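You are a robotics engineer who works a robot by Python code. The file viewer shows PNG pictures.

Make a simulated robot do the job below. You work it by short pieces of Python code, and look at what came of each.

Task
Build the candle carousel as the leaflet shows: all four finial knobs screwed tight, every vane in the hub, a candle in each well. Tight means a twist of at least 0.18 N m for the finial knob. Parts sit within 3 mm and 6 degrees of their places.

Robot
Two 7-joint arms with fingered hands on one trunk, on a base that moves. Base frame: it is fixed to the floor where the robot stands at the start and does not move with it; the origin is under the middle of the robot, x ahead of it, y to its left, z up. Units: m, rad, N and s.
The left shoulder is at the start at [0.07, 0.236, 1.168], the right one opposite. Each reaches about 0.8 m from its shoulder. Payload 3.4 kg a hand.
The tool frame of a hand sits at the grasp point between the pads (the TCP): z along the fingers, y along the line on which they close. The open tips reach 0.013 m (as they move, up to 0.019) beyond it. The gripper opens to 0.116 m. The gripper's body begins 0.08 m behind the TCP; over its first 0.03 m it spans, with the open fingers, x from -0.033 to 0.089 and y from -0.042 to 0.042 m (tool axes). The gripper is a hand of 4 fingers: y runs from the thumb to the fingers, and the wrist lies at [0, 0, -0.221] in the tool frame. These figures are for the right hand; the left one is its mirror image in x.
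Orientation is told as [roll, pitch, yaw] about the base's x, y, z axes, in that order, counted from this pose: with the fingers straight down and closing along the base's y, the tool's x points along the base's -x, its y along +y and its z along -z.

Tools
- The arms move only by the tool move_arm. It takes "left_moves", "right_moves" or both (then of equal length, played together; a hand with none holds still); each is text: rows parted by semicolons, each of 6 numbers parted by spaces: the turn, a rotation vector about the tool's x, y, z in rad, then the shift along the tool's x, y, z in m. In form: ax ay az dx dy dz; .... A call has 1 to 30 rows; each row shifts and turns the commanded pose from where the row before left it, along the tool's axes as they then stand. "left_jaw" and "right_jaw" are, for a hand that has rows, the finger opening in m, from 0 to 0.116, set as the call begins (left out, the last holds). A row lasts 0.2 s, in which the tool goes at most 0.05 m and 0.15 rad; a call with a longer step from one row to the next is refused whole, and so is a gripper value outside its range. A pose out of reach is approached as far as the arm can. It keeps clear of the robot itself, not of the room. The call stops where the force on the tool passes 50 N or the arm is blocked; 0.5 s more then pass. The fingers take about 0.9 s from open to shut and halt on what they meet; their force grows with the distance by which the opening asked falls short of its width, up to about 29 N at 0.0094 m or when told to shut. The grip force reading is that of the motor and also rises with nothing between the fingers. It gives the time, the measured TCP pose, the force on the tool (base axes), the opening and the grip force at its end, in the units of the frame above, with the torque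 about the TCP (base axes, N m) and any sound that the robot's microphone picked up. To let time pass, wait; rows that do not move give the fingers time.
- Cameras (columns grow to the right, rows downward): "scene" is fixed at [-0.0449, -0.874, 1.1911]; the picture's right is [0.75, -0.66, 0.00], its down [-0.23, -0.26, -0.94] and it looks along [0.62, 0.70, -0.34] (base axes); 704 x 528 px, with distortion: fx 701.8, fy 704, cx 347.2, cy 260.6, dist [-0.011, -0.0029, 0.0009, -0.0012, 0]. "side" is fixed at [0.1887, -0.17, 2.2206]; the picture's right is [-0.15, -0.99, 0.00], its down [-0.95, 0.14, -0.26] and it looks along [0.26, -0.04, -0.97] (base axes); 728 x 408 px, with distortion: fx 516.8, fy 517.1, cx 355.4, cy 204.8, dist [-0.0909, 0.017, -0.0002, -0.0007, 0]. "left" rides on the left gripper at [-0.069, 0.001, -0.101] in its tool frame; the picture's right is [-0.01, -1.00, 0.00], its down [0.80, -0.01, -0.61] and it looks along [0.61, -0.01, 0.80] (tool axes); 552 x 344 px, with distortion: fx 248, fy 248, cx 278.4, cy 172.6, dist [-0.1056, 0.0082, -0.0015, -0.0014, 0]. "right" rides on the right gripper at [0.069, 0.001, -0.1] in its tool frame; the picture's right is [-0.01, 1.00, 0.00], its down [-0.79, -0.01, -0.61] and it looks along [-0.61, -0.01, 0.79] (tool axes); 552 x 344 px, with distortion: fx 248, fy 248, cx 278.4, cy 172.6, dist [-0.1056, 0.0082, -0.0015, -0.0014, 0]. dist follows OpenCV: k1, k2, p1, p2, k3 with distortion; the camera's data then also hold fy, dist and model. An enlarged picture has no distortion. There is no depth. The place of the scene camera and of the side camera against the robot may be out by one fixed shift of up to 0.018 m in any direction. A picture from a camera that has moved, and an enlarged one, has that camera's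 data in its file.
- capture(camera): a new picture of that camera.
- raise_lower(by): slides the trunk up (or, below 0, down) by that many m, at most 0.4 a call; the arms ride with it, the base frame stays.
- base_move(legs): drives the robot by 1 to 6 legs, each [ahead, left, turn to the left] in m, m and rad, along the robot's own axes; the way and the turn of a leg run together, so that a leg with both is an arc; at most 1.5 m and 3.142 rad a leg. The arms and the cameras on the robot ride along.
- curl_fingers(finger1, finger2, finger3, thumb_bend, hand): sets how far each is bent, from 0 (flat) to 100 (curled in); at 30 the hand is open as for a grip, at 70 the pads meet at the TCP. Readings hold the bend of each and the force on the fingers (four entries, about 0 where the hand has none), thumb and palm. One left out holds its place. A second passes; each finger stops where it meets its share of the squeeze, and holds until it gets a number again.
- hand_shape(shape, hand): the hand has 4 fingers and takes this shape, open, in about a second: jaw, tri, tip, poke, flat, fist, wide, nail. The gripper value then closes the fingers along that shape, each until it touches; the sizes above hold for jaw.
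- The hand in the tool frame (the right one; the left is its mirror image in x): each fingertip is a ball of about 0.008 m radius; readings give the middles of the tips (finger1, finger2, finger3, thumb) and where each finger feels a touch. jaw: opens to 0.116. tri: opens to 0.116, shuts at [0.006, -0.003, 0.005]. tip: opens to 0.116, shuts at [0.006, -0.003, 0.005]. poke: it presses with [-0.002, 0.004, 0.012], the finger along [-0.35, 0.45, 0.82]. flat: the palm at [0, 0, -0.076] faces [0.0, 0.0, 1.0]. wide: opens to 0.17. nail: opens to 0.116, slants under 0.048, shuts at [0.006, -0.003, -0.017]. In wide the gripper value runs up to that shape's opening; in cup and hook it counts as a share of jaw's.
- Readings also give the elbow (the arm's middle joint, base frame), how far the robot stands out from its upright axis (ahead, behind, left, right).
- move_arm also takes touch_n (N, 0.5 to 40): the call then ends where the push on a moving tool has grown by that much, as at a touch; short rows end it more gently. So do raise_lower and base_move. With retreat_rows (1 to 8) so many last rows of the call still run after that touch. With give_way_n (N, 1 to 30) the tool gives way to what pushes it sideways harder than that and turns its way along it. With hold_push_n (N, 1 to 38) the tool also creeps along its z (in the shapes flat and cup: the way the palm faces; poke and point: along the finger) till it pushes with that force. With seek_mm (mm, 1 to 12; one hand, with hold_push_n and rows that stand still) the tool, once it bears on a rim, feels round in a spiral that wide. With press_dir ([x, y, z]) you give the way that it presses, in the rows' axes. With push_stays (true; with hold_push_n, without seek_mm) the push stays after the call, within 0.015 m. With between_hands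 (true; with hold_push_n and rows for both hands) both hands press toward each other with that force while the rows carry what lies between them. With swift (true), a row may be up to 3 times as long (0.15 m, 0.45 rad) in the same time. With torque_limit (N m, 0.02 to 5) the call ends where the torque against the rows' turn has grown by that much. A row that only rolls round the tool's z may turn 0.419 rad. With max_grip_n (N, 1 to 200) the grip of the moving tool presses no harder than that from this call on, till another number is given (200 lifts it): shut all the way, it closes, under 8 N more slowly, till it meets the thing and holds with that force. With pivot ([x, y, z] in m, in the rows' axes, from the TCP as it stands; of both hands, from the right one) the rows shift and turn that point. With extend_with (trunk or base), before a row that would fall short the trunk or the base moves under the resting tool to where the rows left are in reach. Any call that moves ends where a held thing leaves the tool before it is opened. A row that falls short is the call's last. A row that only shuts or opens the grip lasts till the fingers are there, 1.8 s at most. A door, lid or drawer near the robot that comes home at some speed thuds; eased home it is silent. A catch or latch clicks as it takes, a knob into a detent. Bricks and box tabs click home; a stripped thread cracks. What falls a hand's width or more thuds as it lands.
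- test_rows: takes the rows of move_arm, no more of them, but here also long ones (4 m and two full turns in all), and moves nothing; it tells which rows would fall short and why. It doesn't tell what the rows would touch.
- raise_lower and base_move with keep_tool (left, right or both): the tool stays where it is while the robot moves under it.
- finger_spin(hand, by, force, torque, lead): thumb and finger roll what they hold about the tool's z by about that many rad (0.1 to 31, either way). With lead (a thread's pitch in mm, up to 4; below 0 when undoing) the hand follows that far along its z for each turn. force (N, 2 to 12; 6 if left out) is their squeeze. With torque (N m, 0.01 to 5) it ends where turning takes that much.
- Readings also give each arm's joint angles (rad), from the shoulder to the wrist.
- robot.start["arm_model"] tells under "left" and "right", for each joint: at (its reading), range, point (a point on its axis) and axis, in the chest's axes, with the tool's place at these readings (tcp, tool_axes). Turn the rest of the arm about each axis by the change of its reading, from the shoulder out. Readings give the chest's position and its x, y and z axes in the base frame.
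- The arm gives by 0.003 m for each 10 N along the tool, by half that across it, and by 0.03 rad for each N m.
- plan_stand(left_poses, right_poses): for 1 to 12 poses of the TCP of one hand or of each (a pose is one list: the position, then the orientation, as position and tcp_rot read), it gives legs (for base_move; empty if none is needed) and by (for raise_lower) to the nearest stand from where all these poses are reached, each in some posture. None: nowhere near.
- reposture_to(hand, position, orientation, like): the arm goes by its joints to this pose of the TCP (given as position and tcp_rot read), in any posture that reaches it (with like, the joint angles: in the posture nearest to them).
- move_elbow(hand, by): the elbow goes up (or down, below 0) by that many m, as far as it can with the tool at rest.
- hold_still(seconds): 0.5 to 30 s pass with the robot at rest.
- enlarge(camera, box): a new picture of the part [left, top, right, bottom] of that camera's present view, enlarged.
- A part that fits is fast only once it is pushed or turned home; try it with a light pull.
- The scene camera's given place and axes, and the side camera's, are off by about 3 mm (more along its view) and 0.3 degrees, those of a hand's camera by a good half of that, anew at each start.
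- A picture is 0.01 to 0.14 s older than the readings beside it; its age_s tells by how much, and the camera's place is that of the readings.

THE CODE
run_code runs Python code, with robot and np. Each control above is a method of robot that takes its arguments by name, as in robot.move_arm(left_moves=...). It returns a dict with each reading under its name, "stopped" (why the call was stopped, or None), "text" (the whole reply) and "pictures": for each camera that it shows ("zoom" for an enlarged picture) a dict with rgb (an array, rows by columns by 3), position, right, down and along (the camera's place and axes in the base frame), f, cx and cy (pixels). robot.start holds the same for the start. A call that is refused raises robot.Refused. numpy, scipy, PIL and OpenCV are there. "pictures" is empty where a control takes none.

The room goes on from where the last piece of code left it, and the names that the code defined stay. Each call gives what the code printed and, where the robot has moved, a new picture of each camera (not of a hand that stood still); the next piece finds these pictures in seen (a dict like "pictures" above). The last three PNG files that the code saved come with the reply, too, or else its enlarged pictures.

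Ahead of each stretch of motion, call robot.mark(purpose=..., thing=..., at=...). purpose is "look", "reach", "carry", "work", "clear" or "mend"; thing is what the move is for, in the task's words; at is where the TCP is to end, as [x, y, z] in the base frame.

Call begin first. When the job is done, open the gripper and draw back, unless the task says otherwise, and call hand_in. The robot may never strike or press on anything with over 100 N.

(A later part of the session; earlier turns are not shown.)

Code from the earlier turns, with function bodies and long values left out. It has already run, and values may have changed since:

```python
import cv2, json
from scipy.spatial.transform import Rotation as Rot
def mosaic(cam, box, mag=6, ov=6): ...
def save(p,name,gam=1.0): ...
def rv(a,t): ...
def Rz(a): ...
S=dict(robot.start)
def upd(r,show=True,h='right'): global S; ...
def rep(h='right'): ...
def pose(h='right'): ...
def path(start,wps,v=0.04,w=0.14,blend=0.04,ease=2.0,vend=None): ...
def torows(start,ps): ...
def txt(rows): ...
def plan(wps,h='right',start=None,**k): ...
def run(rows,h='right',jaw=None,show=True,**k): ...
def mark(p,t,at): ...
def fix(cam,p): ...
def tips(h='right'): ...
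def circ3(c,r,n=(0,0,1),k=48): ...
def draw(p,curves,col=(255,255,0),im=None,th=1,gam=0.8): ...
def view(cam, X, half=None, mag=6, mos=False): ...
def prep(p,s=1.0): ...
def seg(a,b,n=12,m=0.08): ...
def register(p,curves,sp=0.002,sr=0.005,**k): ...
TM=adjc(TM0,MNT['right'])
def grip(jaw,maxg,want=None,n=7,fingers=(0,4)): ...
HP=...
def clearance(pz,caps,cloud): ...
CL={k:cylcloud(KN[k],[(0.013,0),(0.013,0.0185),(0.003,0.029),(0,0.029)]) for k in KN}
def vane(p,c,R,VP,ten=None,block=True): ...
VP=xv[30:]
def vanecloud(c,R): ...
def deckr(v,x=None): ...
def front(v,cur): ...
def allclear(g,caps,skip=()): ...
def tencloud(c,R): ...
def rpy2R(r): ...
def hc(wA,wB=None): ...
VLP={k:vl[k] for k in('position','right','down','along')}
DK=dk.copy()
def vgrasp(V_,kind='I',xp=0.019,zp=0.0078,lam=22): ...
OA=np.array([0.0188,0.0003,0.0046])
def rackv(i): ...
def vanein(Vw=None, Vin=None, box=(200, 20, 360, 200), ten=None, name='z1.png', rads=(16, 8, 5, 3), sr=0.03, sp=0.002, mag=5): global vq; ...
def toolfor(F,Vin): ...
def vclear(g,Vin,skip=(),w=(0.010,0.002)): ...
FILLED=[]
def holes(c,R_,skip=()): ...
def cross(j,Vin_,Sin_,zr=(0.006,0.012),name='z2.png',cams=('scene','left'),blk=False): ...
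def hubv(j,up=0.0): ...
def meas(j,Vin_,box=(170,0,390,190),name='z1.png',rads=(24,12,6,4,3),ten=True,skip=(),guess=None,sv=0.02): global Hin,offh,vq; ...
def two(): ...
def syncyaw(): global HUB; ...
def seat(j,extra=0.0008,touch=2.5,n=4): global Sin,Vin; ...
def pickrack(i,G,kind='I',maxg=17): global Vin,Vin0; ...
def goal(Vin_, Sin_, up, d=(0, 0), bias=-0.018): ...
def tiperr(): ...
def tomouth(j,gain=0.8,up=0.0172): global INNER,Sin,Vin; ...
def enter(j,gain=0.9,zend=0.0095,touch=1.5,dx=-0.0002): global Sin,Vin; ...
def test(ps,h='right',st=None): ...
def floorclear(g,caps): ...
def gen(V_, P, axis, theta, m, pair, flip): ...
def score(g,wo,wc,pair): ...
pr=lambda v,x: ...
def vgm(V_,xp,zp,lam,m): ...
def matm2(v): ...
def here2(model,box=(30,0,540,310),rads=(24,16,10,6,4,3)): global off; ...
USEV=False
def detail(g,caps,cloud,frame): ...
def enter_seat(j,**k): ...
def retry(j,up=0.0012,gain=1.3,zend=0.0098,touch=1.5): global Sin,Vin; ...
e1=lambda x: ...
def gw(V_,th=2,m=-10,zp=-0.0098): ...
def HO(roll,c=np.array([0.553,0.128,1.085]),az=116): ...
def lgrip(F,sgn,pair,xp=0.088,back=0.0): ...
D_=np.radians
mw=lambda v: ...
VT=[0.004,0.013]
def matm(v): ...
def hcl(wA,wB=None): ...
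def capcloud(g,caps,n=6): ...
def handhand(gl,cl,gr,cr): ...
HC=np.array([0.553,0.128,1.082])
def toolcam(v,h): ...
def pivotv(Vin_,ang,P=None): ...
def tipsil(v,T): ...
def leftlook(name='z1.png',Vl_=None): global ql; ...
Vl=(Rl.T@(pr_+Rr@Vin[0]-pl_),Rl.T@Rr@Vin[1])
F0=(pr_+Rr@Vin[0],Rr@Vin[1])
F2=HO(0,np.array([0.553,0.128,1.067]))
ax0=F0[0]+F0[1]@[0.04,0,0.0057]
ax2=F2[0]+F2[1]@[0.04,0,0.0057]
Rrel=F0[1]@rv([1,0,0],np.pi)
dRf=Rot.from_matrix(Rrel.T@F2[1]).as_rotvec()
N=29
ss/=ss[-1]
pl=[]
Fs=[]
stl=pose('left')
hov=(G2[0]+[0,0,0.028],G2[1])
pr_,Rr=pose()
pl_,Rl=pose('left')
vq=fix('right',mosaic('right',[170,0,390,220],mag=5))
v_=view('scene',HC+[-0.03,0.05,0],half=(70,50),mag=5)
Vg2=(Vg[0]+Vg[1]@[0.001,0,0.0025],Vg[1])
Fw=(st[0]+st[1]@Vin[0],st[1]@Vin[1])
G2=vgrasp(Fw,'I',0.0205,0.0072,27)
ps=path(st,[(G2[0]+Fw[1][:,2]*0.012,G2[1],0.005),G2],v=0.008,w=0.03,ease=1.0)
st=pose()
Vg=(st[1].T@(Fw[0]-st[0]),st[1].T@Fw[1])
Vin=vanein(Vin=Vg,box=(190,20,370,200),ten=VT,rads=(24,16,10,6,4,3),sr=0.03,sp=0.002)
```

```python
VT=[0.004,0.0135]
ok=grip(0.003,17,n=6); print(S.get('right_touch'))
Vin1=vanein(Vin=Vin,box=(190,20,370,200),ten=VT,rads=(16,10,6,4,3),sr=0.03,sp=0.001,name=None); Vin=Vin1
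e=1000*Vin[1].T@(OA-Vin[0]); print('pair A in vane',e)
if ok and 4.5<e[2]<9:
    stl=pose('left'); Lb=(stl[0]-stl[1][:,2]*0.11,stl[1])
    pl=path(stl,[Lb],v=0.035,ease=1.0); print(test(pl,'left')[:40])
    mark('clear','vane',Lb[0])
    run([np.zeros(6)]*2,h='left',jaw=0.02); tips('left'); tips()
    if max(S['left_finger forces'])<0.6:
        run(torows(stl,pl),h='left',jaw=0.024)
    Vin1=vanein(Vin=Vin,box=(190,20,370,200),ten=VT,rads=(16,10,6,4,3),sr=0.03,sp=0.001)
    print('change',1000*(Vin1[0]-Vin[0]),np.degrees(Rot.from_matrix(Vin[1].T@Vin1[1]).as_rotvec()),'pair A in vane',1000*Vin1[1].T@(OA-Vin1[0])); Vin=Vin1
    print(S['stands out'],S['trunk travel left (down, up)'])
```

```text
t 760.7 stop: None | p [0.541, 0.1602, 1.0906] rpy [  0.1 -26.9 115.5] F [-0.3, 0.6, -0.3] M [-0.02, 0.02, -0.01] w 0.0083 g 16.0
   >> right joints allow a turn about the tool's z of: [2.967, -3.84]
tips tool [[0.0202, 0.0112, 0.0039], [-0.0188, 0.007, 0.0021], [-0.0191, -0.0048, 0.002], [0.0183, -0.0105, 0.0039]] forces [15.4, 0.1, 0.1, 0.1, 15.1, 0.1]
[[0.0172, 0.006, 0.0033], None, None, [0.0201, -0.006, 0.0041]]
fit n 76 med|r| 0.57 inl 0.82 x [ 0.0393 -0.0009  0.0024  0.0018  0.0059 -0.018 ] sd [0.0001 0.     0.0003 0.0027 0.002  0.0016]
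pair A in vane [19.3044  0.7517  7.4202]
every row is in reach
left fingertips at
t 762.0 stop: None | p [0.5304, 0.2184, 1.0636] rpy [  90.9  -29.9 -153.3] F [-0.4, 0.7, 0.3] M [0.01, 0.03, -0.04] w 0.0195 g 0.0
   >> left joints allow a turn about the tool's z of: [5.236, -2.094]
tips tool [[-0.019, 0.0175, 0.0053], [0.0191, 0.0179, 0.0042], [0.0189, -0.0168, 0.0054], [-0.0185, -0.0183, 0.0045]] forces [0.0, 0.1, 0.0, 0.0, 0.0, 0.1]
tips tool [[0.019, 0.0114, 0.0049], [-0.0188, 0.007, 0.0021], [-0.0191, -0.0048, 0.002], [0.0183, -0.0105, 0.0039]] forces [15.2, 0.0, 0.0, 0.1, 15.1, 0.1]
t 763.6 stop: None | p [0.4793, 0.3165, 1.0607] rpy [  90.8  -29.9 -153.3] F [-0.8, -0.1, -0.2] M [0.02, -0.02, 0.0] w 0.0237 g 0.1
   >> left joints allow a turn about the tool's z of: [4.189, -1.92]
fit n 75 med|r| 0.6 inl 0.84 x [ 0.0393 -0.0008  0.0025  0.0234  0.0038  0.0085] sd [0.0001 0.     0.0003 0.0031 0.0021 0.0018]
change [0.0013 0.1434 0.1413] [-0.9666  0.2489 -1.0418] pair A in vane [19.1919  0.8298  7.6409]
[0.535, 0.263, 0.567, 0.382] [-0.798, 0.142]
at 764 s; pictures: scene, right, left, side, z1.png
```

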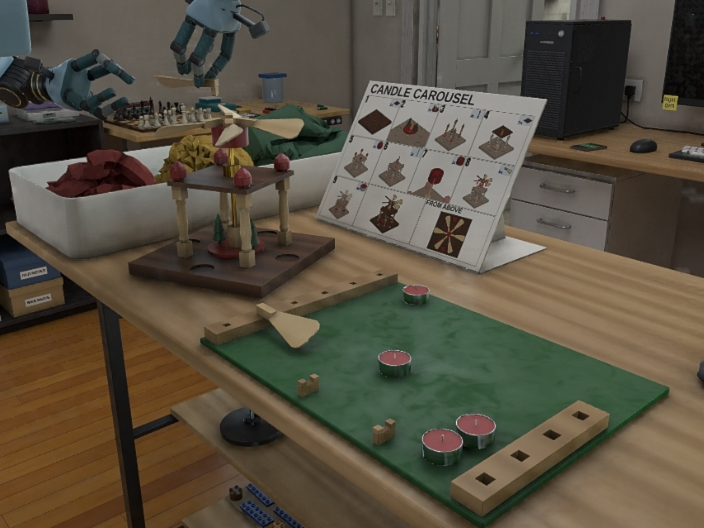

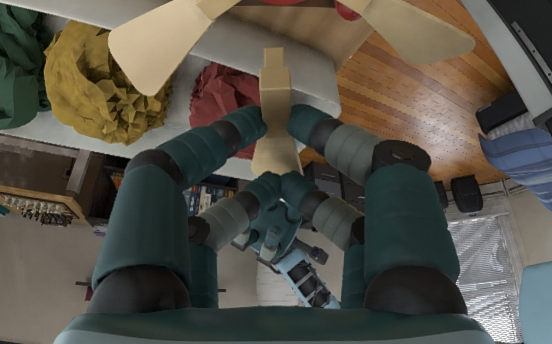

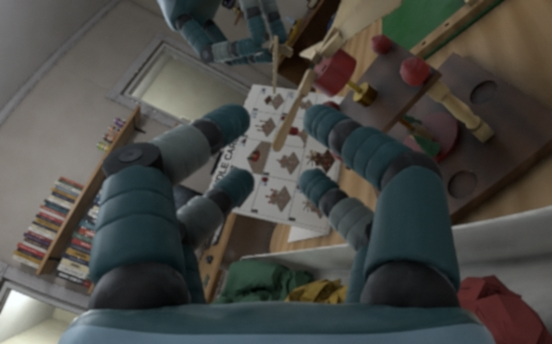

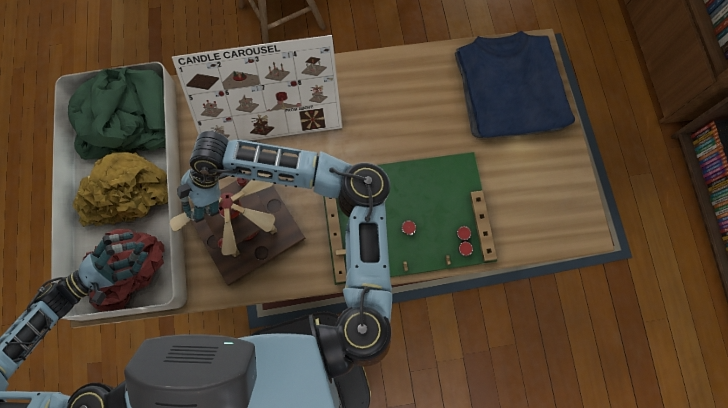

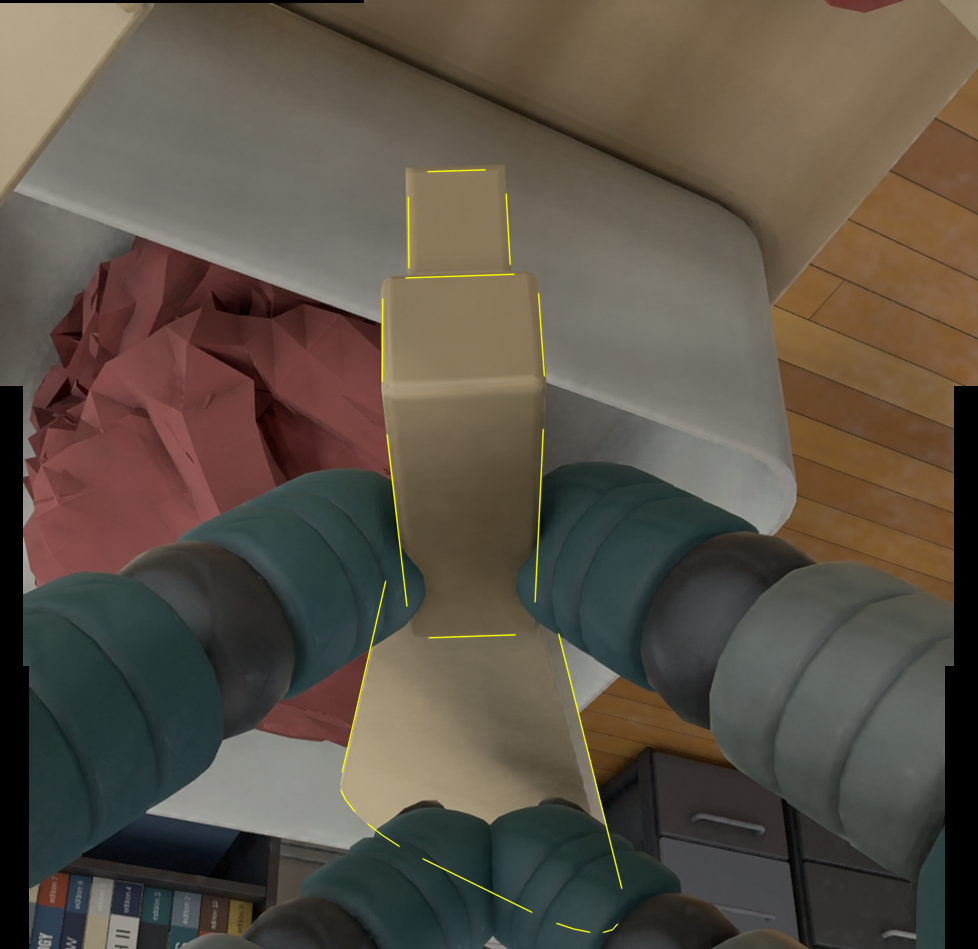

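```python
for jj,nbs in((2,(1,3)),(0,(1,5))):
    g=toolfor(hubv(jj,0),Vin)
    for w in(0.007,0.016): print(jj,w,[detail(g,hc(w,0.0),CL[f'm{nb}'],hubv(nb))[0] for nb in nbs])
    print(vclear(g,Vin))
for lam in(27,30):
    Gv=vgrasp(rackv(1),'I',0.0195,0.008,lam); g0=lambda up:vgrasp(hubv(0,up),'I',0.02,0.007,lam)
    seq=[toolfor(hubv(2,0),Vin),toolfor(hubv(2,0.05),Vin),(np.array([0.47,-0.1,1.08]),rpy2R([0,D_(-27),D_(200)])),(Gv[0]+[0,0,0.05],Gv[1]),Gv,(Gv[0]+[0,0,0.05],Gv[1]),(np.array([0.56,-0.14,1.08]),rpy2R([0,D_(-27),D_(310)])),g0(0.05),g0(0.0)]
    print(lam,test(seq).split('\n')[0])
    Gx=(g0(0)[0],Rz(D_(4))@g0(0)[1]); print('   4 deg more:',test(seq+[Gx]).split('\n')[0][:150])
```

```text
2 0.007 [(np.float64(2.7), 1, np.float64(1.0), [17.5, 6.0, 12.0]), (np.float64(3.8), 4, np.float64(1.0), [17.5, -6.0, 12.0])]
2 0.016 [(np.float64(1.8), 1, np.float64(1.0), [20.7, 6.0, 12.0]), (np.float64(2.8), 5, np.float64(0.24), [20.7, -6.0, 12.0])]
([('m1', 2.4), ('hubup', 3.3)], [('hubup', 0.4), ('m1', 3.2)])
0 0.007 [(np.float64(3.8), 4, np.float64(1.0), [17.5, -6.0, 12.0]), (np.float64(2.7), 1, np.float64(1.0), [17.5, 6.0, 12.0])]
0 0.016 [(np.float64(2.8), 5, np.float64(0.24), [20.7, -6.0, 12.0]), (np.float64(1.8), 1, np.float64(1.0), [20.7, 6.0, 12.0])]
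([('m5', 2.4), ('m1', 3.6)], [('hubup', 0.5), ('m5', 3.2)])
27 every row is in reach
   4 deg more: every row is in reach
30 every row is in reach
   4 deg more: every row is in reach
at 764 s; pictures: scene, side
```

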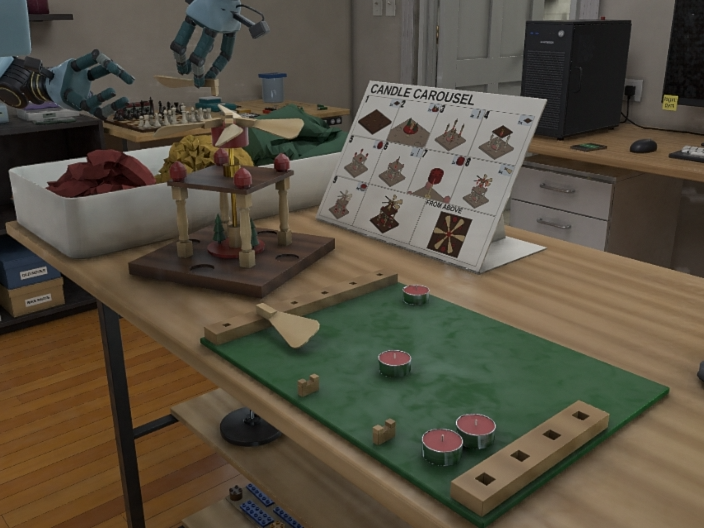

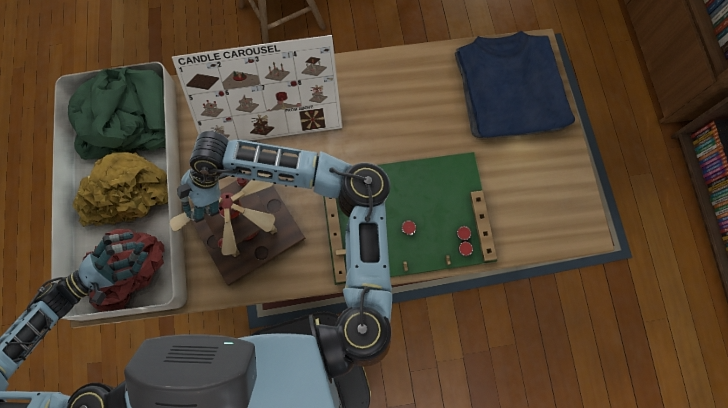

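```python
def regleft():
    global VLP
    v=view('left',DK[:3]+[0,0,0.02],half=(95,80),mag=4); v['blur']=1.5; prep(v,1.5)
    m=front(v,deckr(v)); v=register(v,m,sp=0.003,sr=0.008,rads=(24,16,10,6,4,3))
    VLP={k:v[k] for k in('position','right','down','along')}; return v
vl=regleft(); save(draw(vl,deckr(vl),gam=0.7),'z3.png')
j=2; offh=np.array([-0.0005,0.0,-0.001]); st=pose()
T1=toolfor(hubv(j,0.0225),Vin); T1=(T1[0]-offh,T1[1])
mark('carry','vane',toolfor(hubv(j),Vin)[0])
run(plan([(T1[0]+[0,0,0.015],T1[1],0.008),T1],v=0.012,w=0.03,ease=1.0),touch_n=3)
INNER=[]; Vin,Sin=meas(j,Vin,rads=(30,20,12,6,4,3)); cross(j,Vin,Sin)
```

```text
fit n 141 med|r| 0.3 inl 0.9 x [-0.0033  0.      0.0004 -0.0027  0.0005  0.0015] sd [0.0007 0.0005 0.0006 0.0018 0.0022 0.0016]
t 765.6 stop: None | p [0.5384, 0.1521, 1.0549] rpy [  1.7 -27.4 115.8] F [0.1, -0.7, -0.6] M [-0.03, 0.0, 0.02] w 0.0078 g 14.5
   >> right joints allow a turn about the tool's z of: [2.269, -3.665]
fit n 39 med|r| 0.43 inl 0.97 x [ 0.0679 -0.0018  0.0124  0.0077 -0.0127  0.0103] sd [0.0001 0.0001 0.0002 0.0072 0.0082 0.0063]
tenon tip in slot [ 1.3  -0.02  8.71] origin [ 1.3  -0.17 22.21] rot [ 0.66  0.03 -0.7 ] | in-hand change [ 0.37  0.01 -0.51] [-0.17  0.04 -0.03] offh [-0.3  1.4 -1.2]
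scene dir in slot [-0.86 -0.52] tip lateral -1.2 (hand cam says -1.1 ) hub shift [-0.34 -0.05]
left dir in slot [-0.12  0.99] tip lateral 0.37 (hand cam says -0.18 ) hub shift [-0.54  0.7 ]
at 766 s; pictures: scene, right, side, z3.png, z1.png, z2.png
```

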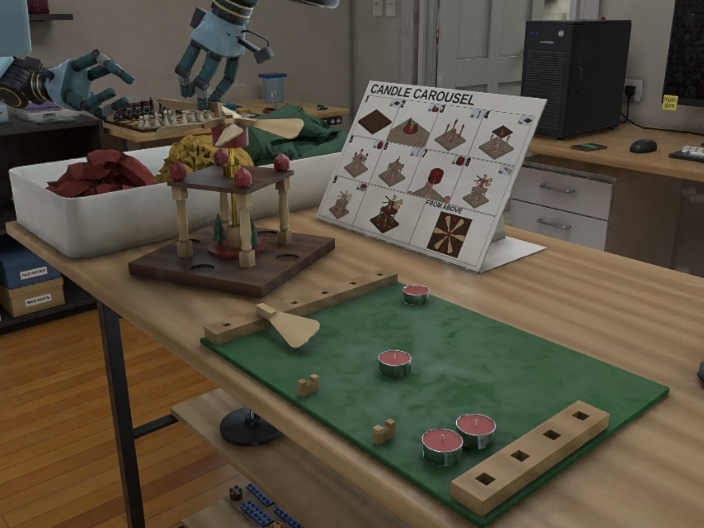

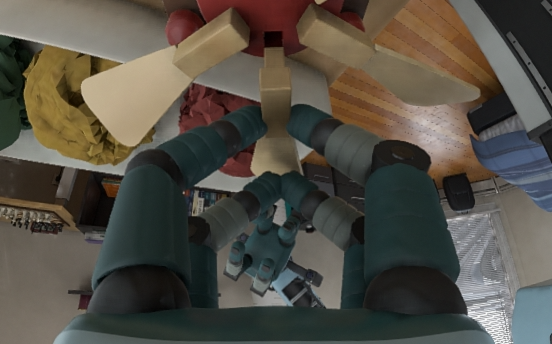

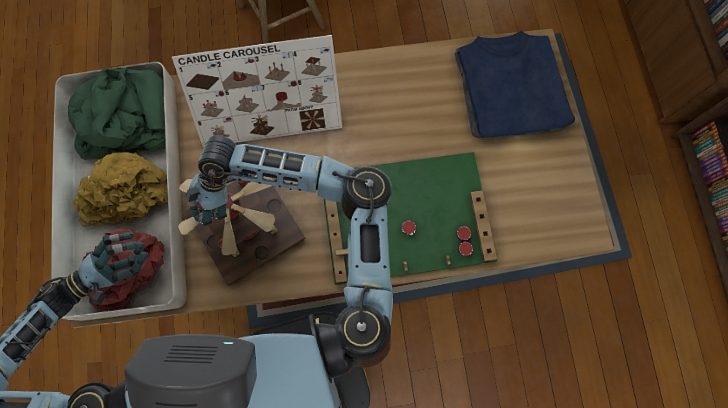

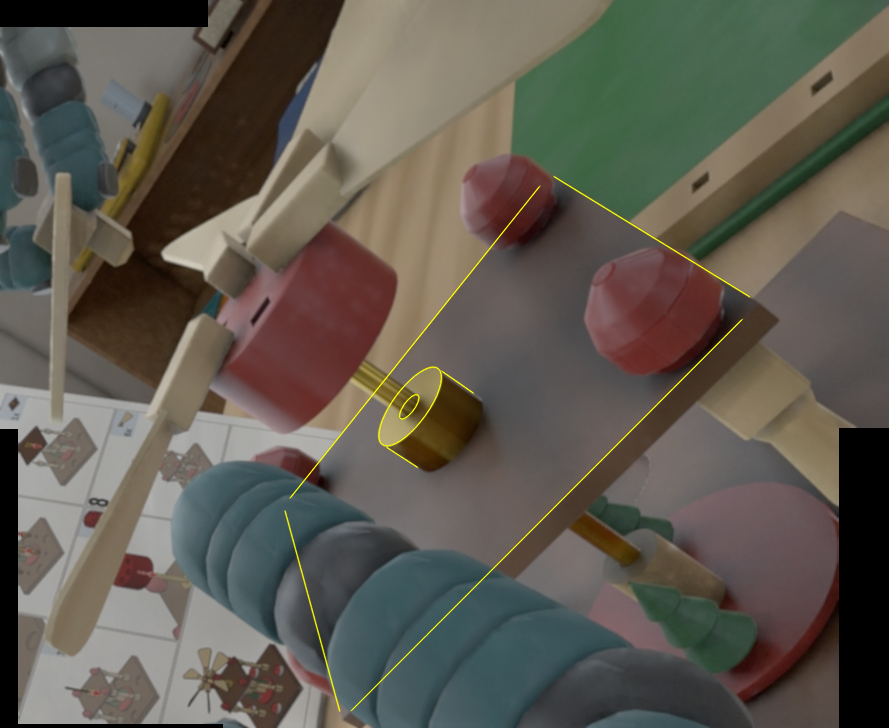

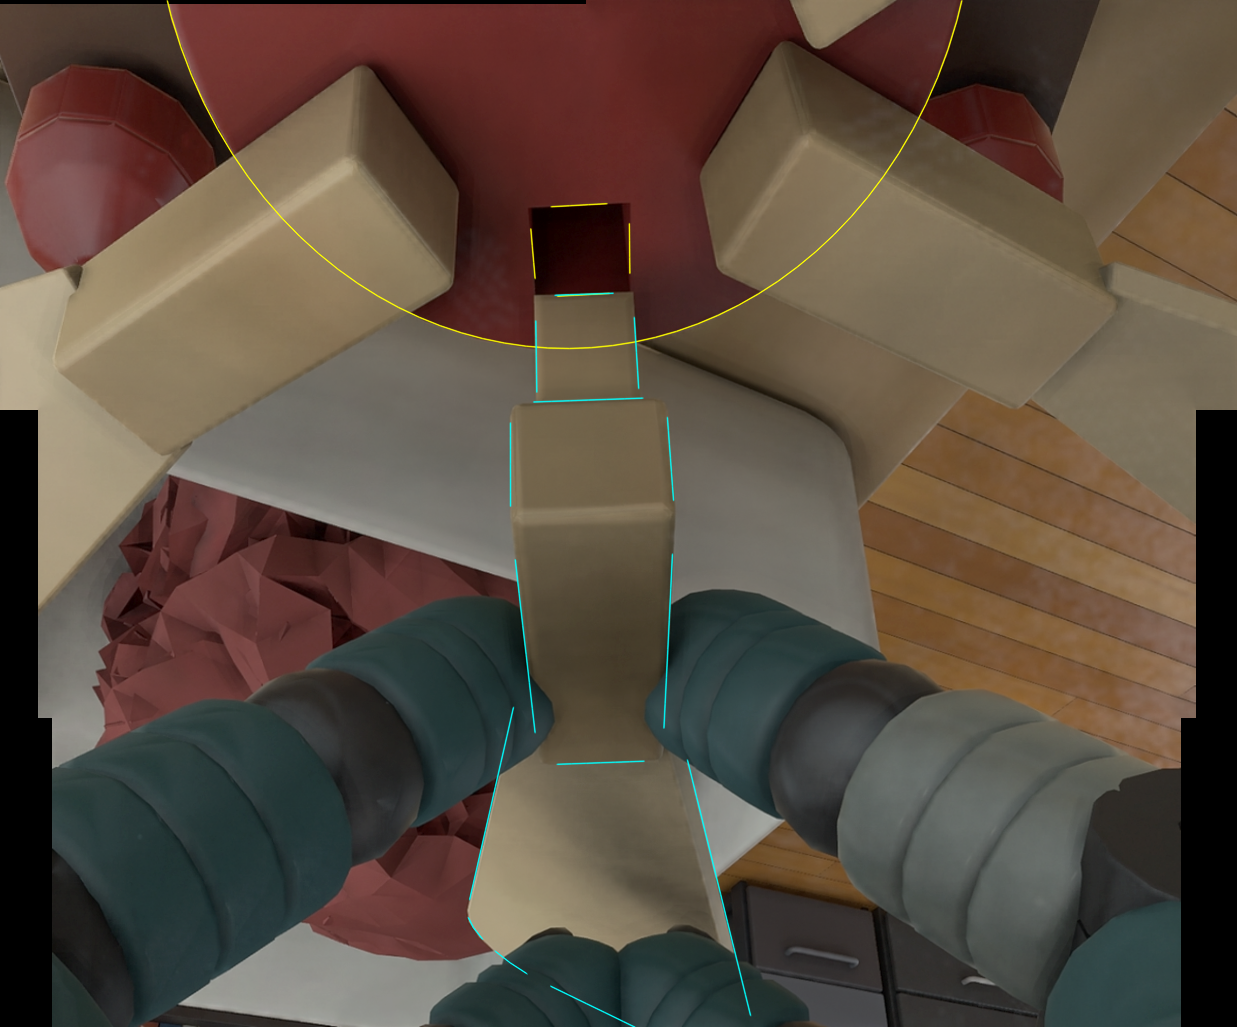

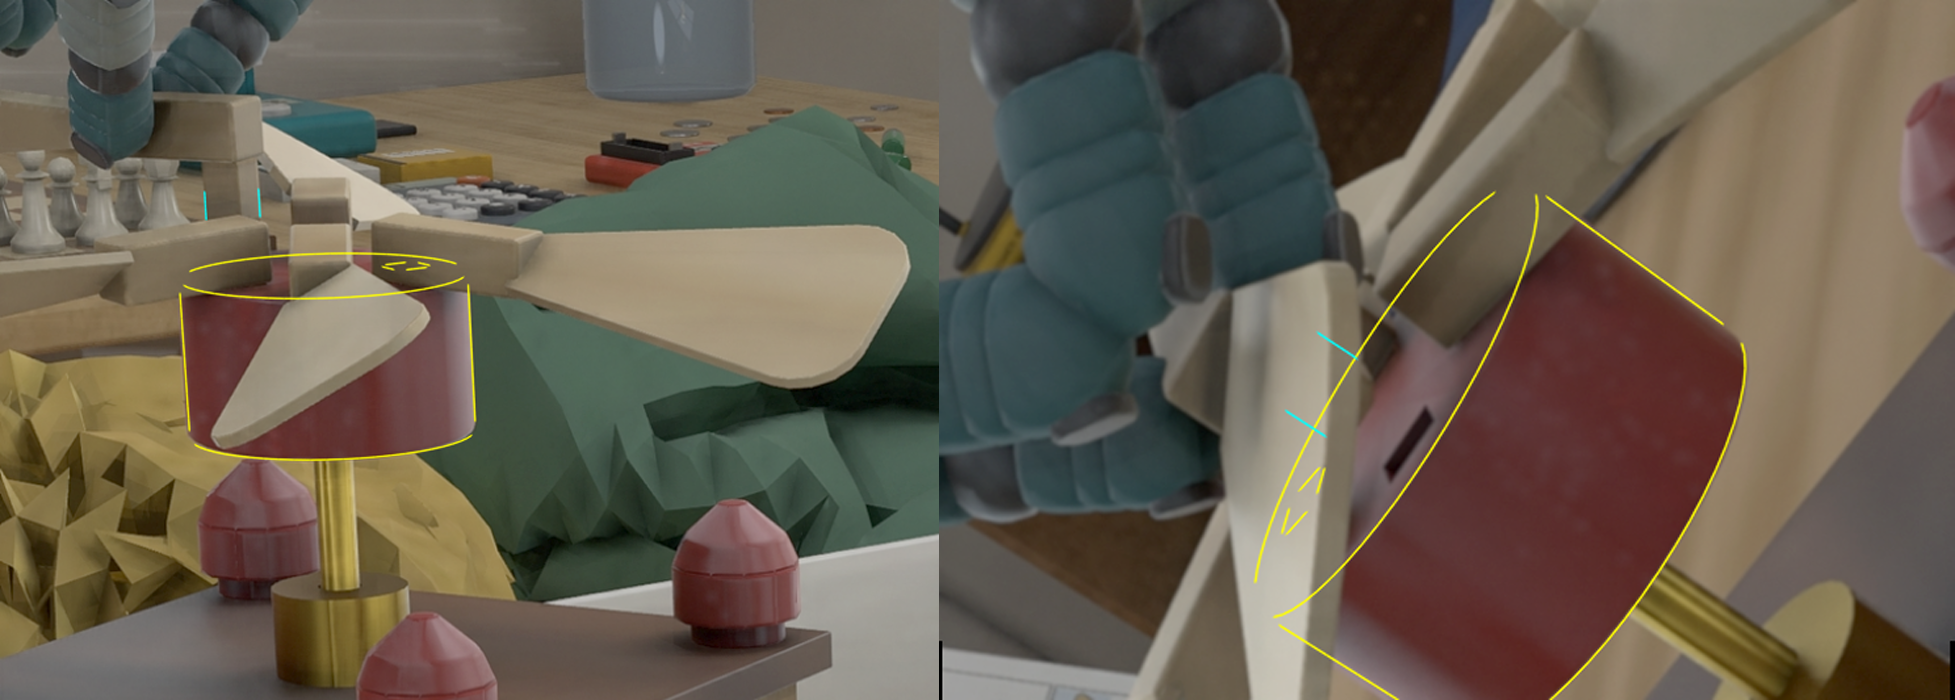

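```python
def hubscene(v,c,R_,skip=(),inner=()):
    cur=holes(c,R_,list(FILLED)+list(skip)+list(INNER))
    for j in INNER:
        if j not in skip:
            Rj=R_@Rz(j*np.pi/3); a=HP[0]-HP[1]; w=HP[1]
            cur.append(c+seg(np.array([a,-w,0]),np.array([a,w,0]),8,0.1)@Rj.T)
            for s in(-1,1): cur.append(c+seg(np.array([a+0.0004,s*w,0]),np.array([a+0.0022,s*w,0]),6,0.0)@Rj.T)
    if USEV:
        for j in FILLED: cur+=vane(v,c+R_@Rz(j*np.pi/3)@[0.0193,0,0.0005],R_@Rz(j*np.pi/3)@rv([0,1,0],0.04),VP)
    cur[0]=circ3(c,HP[2],R_[:,2],k=90)
    return front(v,cur)
syncyaw()
def tomouth(j,gain=0.8,up=0.0175,cams=('scene',)):
    global Vin,Sin,INNER
    e=tiperr(); tg=goal(Vin,Sin,up,(1-gain)*e[:2])
    run(plan([tg],v=0.003,w=0.02,ease=1.0),touch_n=2)
    INNER=[j]; Vin,Sin=meas(j,Vin,rads=(20,14,9,6,4,3))
tomouth(j,gain=0.8)
```

```text
hub yaw -2.57
t 766.7 stop: None | p [0.5391, 0.1511, 1.0513] rpy [  1.1 -28.5 116.9] F [0.3, 0.0, -0.5] M [0.02, 0.01, -0.03] w 0.0078 g 15.4
   >> right joints allow a turn about the tool's z of: [2.269, -3.665]
fit n 44 med|r| 0.28 inl 0.98 x [ 0.0656 -0.0013  0.0079  0.0076 -0.0104  0.0023] sd [0.0001 0.0001 0.0002 0.0061 0.0081 0.0069]
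tenon tip in slot [ 1.04 -0.08  4.13] origin [ 0.82 -0.08 17.63] rot [-0.04 -0.95 -0.01] | in-hand change [ 0.05  0.   -0.18] [-0.11  0.1  -0.02] offh [-1.3  1.3 -1.6]
at 767 s; pictures: scene, right, side, z1.png
```

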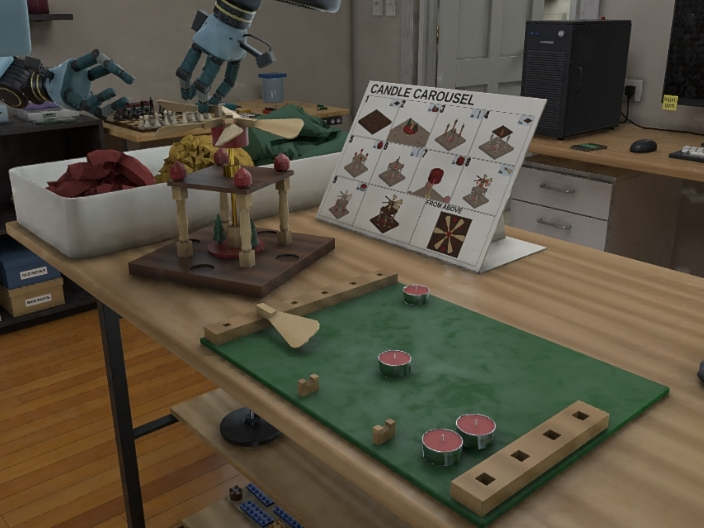

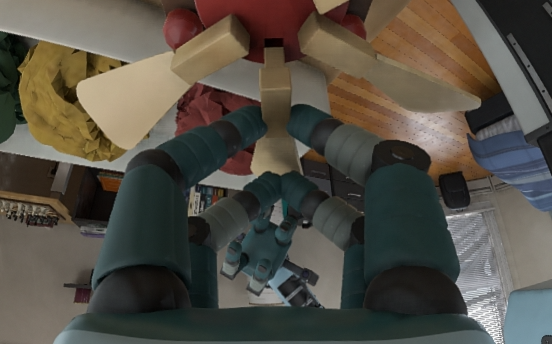

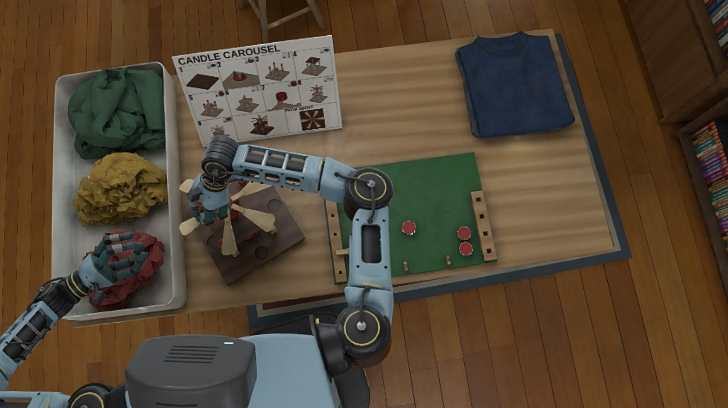

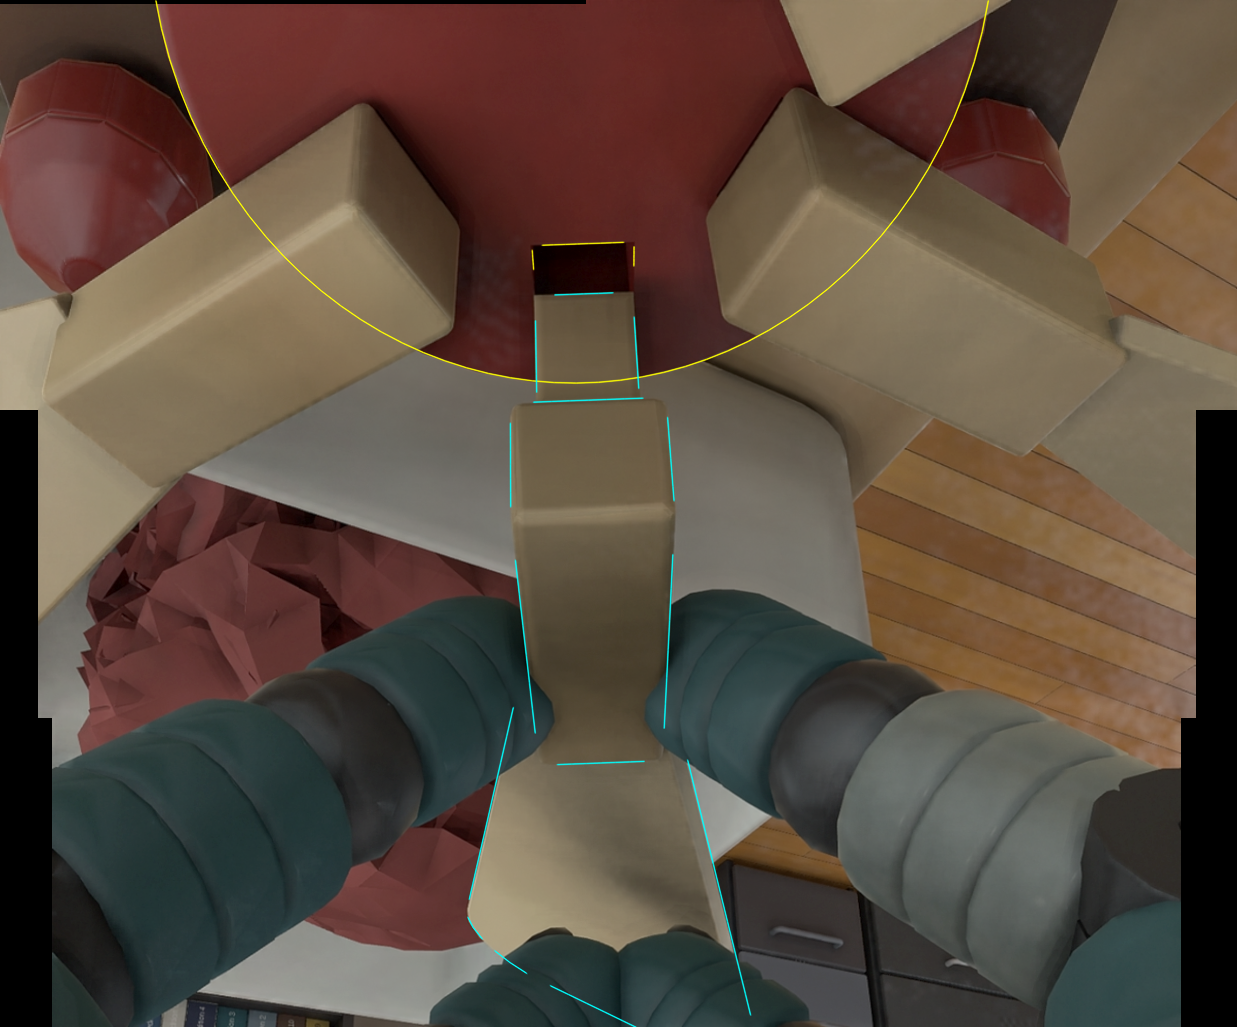

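```python
print(enter_seat(j,gain=0.95,dx=-0.0001))
```

```text
t 768.6 stop: stopped in row 6 (right hand): the force on the tool changed by as much as was asked; the commanded pose now lies on the row's line, as far along as the tool got | p [0.5393, 0.1505, 1.046] rpy [  1.1 -28.5 117. ] F [0.6, 0.8, 0.5] M [-0.02, 0.0, 0.04] w 0.0078 g 15.6
   >> right joints allow a turn about the tool's z of: [2.269, -3.665] / stopped in row 6 (right hand): the force on the tool changed by as much as was asked; the commanded pose now lies on the row's line, as far along as the tool got
tips tool [[0.019, 0.0114, 0.0049], [-0.0188, 0.007, 0.0021], [-0.0191, -0.0048, 0.002], [0.0183, -0.0105, 0.0039]] forces [14.9, 0.0, 0.1, 0.0, 15.1, 0.0]
fit n 28 med|r| 0.37 inl 0.93 x [ 0.0626 -0.0018  0.0038  0.0061 -0.0106  0.0018] sd [0.0002 0.0001 0.0002 0.0106 0.007  0.014 ]
tenon tip in slot [ 0.33  0.63 -0.67] origin [ 0.43  0.61 12.83] rot [0.09 0.43 0.21] | in-hand change [-0.34  0.02  0.  ] [0.16 1.46 0.07] offh [-1.8  1.  -1.3]
False
at 769 s; pictures: scene, right, side, z1.png, z2.png
```

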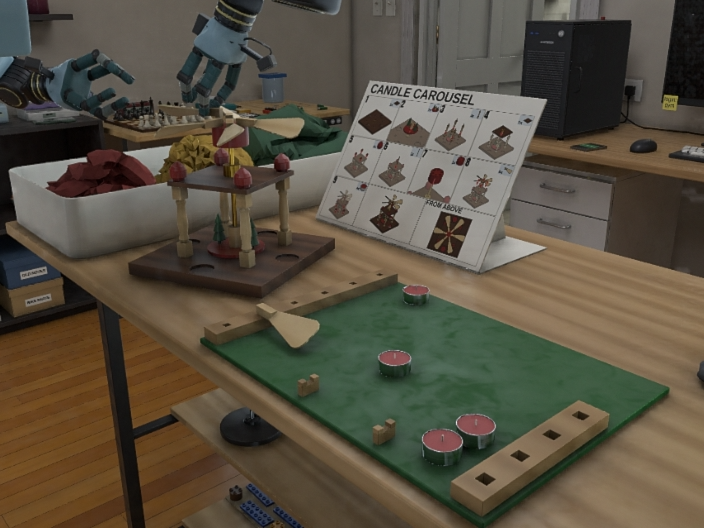

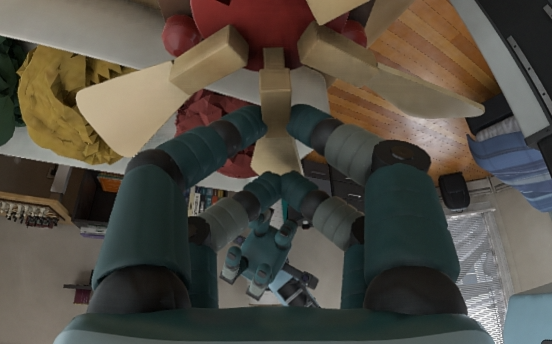

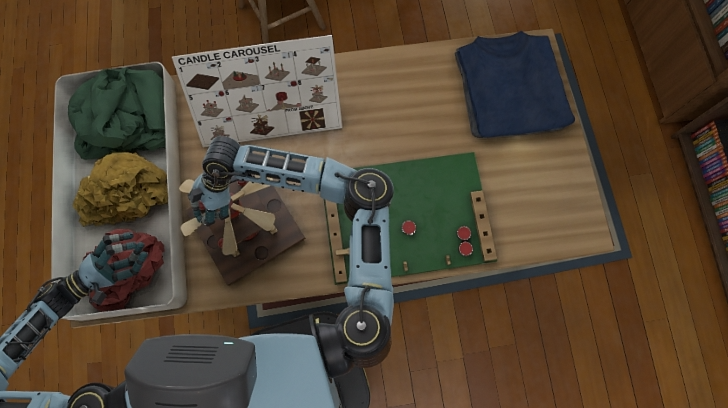

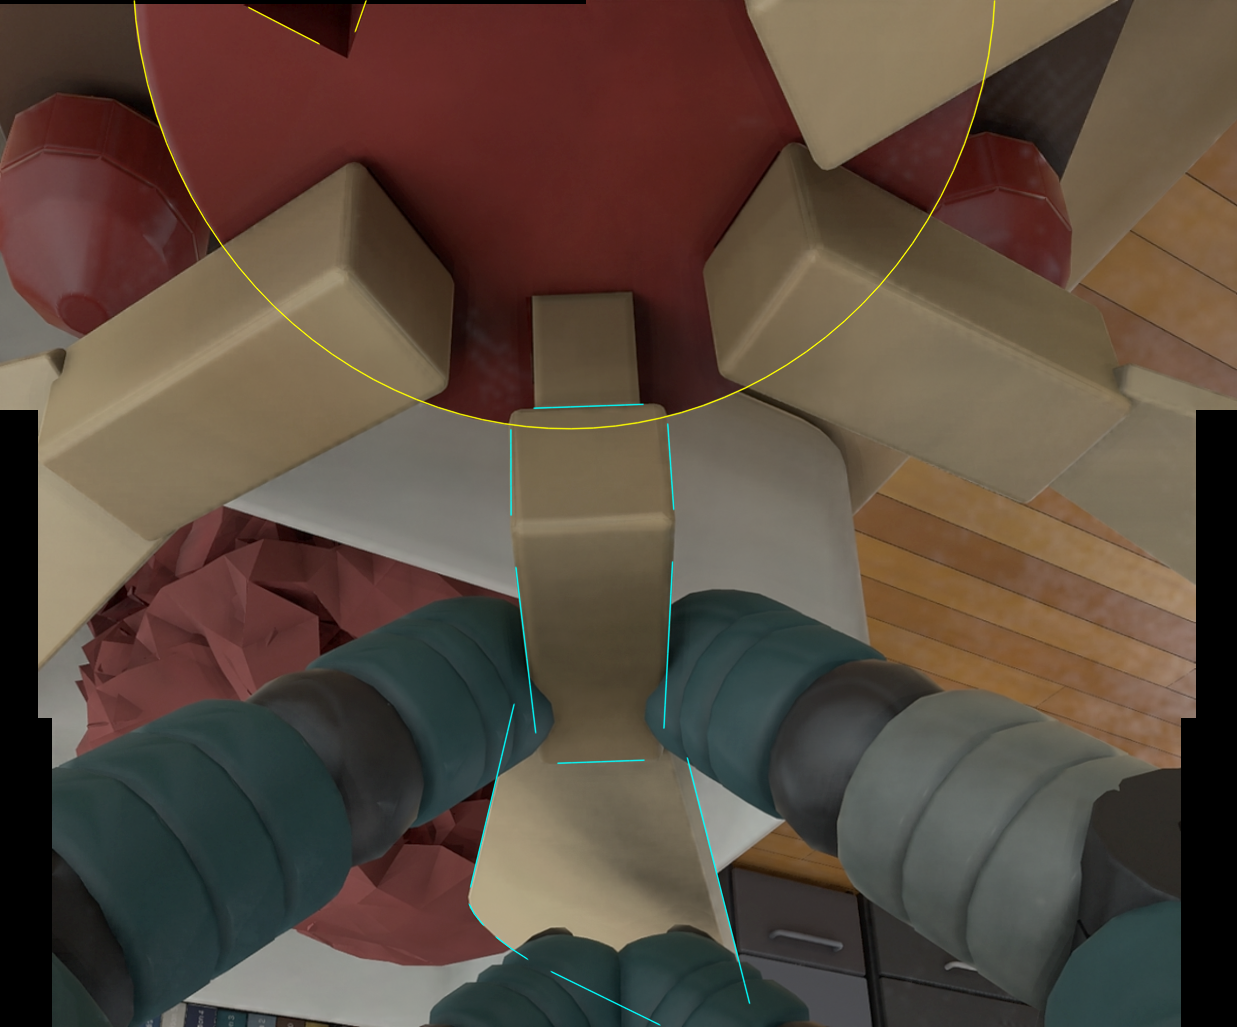

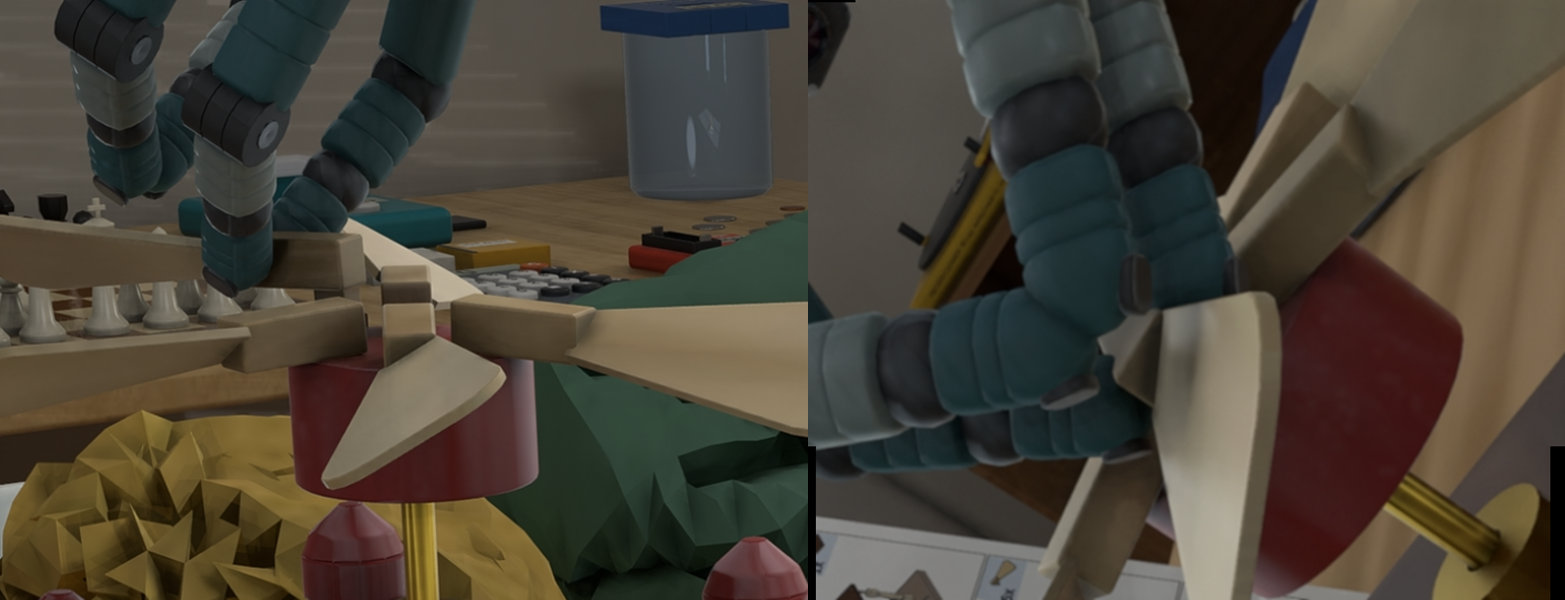

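```python
im=vq['rgb'][250:420,480:690]; im=(255*(im/255.)**0.55).astype(np.uint8)
save(cv2.resize(im,None,fx=5,fy=5,interpolation=cv2.INTER_CUBIC),'z1.png')
```

```text
at 769 s; pictures: z1.png
```

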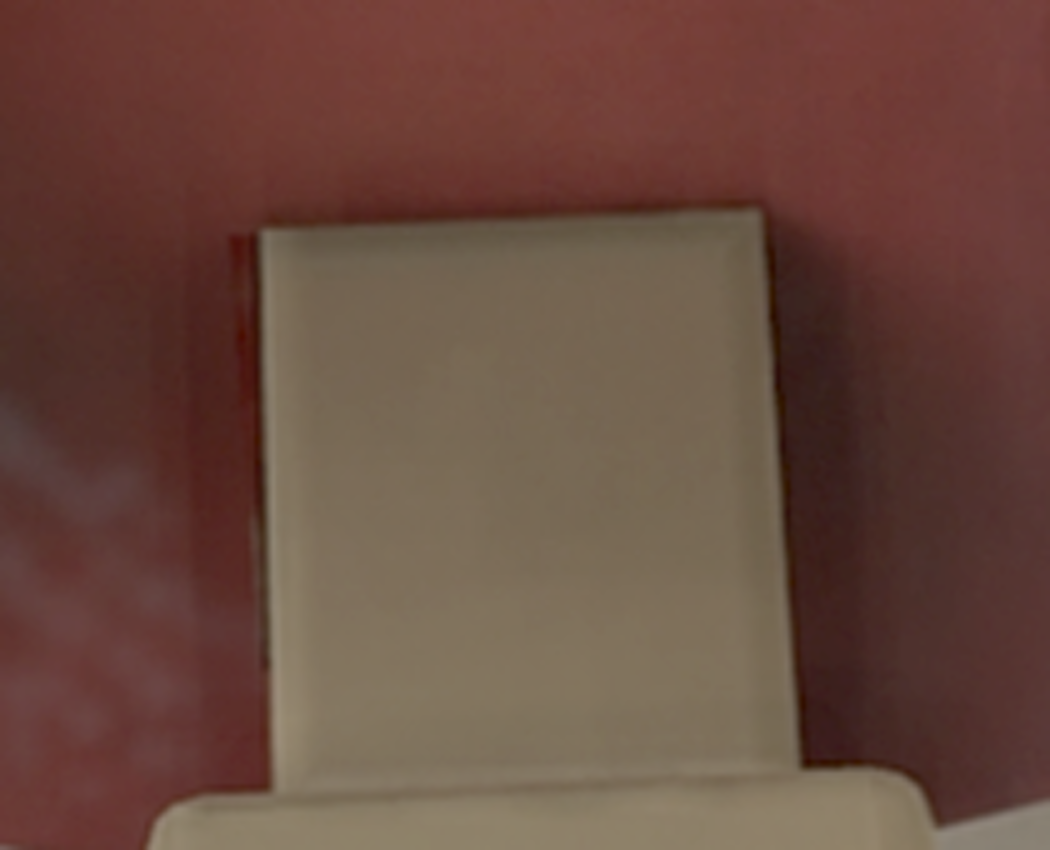

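```python
import inspect
print(1000*tiperr())
mark('work','vane',goal(Vin,Sin,0)[0])
r=retry(j,gain=1.0)
print(r['stopped'])
```

```text
[ 0.3338  0.6336 -0.6657]
t 770.4 stop: stopped in row 6 (right hand): the force on the tool changed by as much as was asked; the commanded pose now lies on the row's line, as far along as the tool got | p [0.5408, 0.1469, 1.0456] rpy [  1.1 -29.6 116.6] F [0.2, -0.5, 0.2] M [-0.03, -0.01, -0.01] w 0.0078 g 14.5
   >> right joints allow a turn about the tool's z of: [2.269, -3.665] / stopped in row 6 (right hand): the force on the tool changed by as much as was asked; the commanded pose now lies on the row's line, as far along as the tool got
tips tool [[0.019, 0.0114, 0.0049], [-0.0188, 0.007, 0.0021], [-0.0191, -0.0048, 0.002], [0.0183, -0.0105, 0.0039]] forces [15.1, 0.1, 0.0, 0.0, 15.0, 0.0]
fit n 28 med|r| 0.36 inl 0.96 x [ 0.0625 -0.0015  0.0033  0.0038 -0.006  -0.0127] sd [0.0002 0.0001 0.0002 0.0095 0.0052 0.011 ]
tenon tip in slot [ 0.4   0.68 -0.74] origin [ 0.33  0.71 12.76] rot [-0.15 -0.31  0.4 ] | in-hand change [-0.07  0.1  -0.11] [ 0.07  0.34 -0.22] offh [-2.5  4.5 -0.4]
stopped in row 6 (right hand): the force on the tool changed by as much as was asked; the commanded pose now lies on the row's line, as far along as the tool got
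at 771 s; pictures: scene, side, z1.png, z2.png
```

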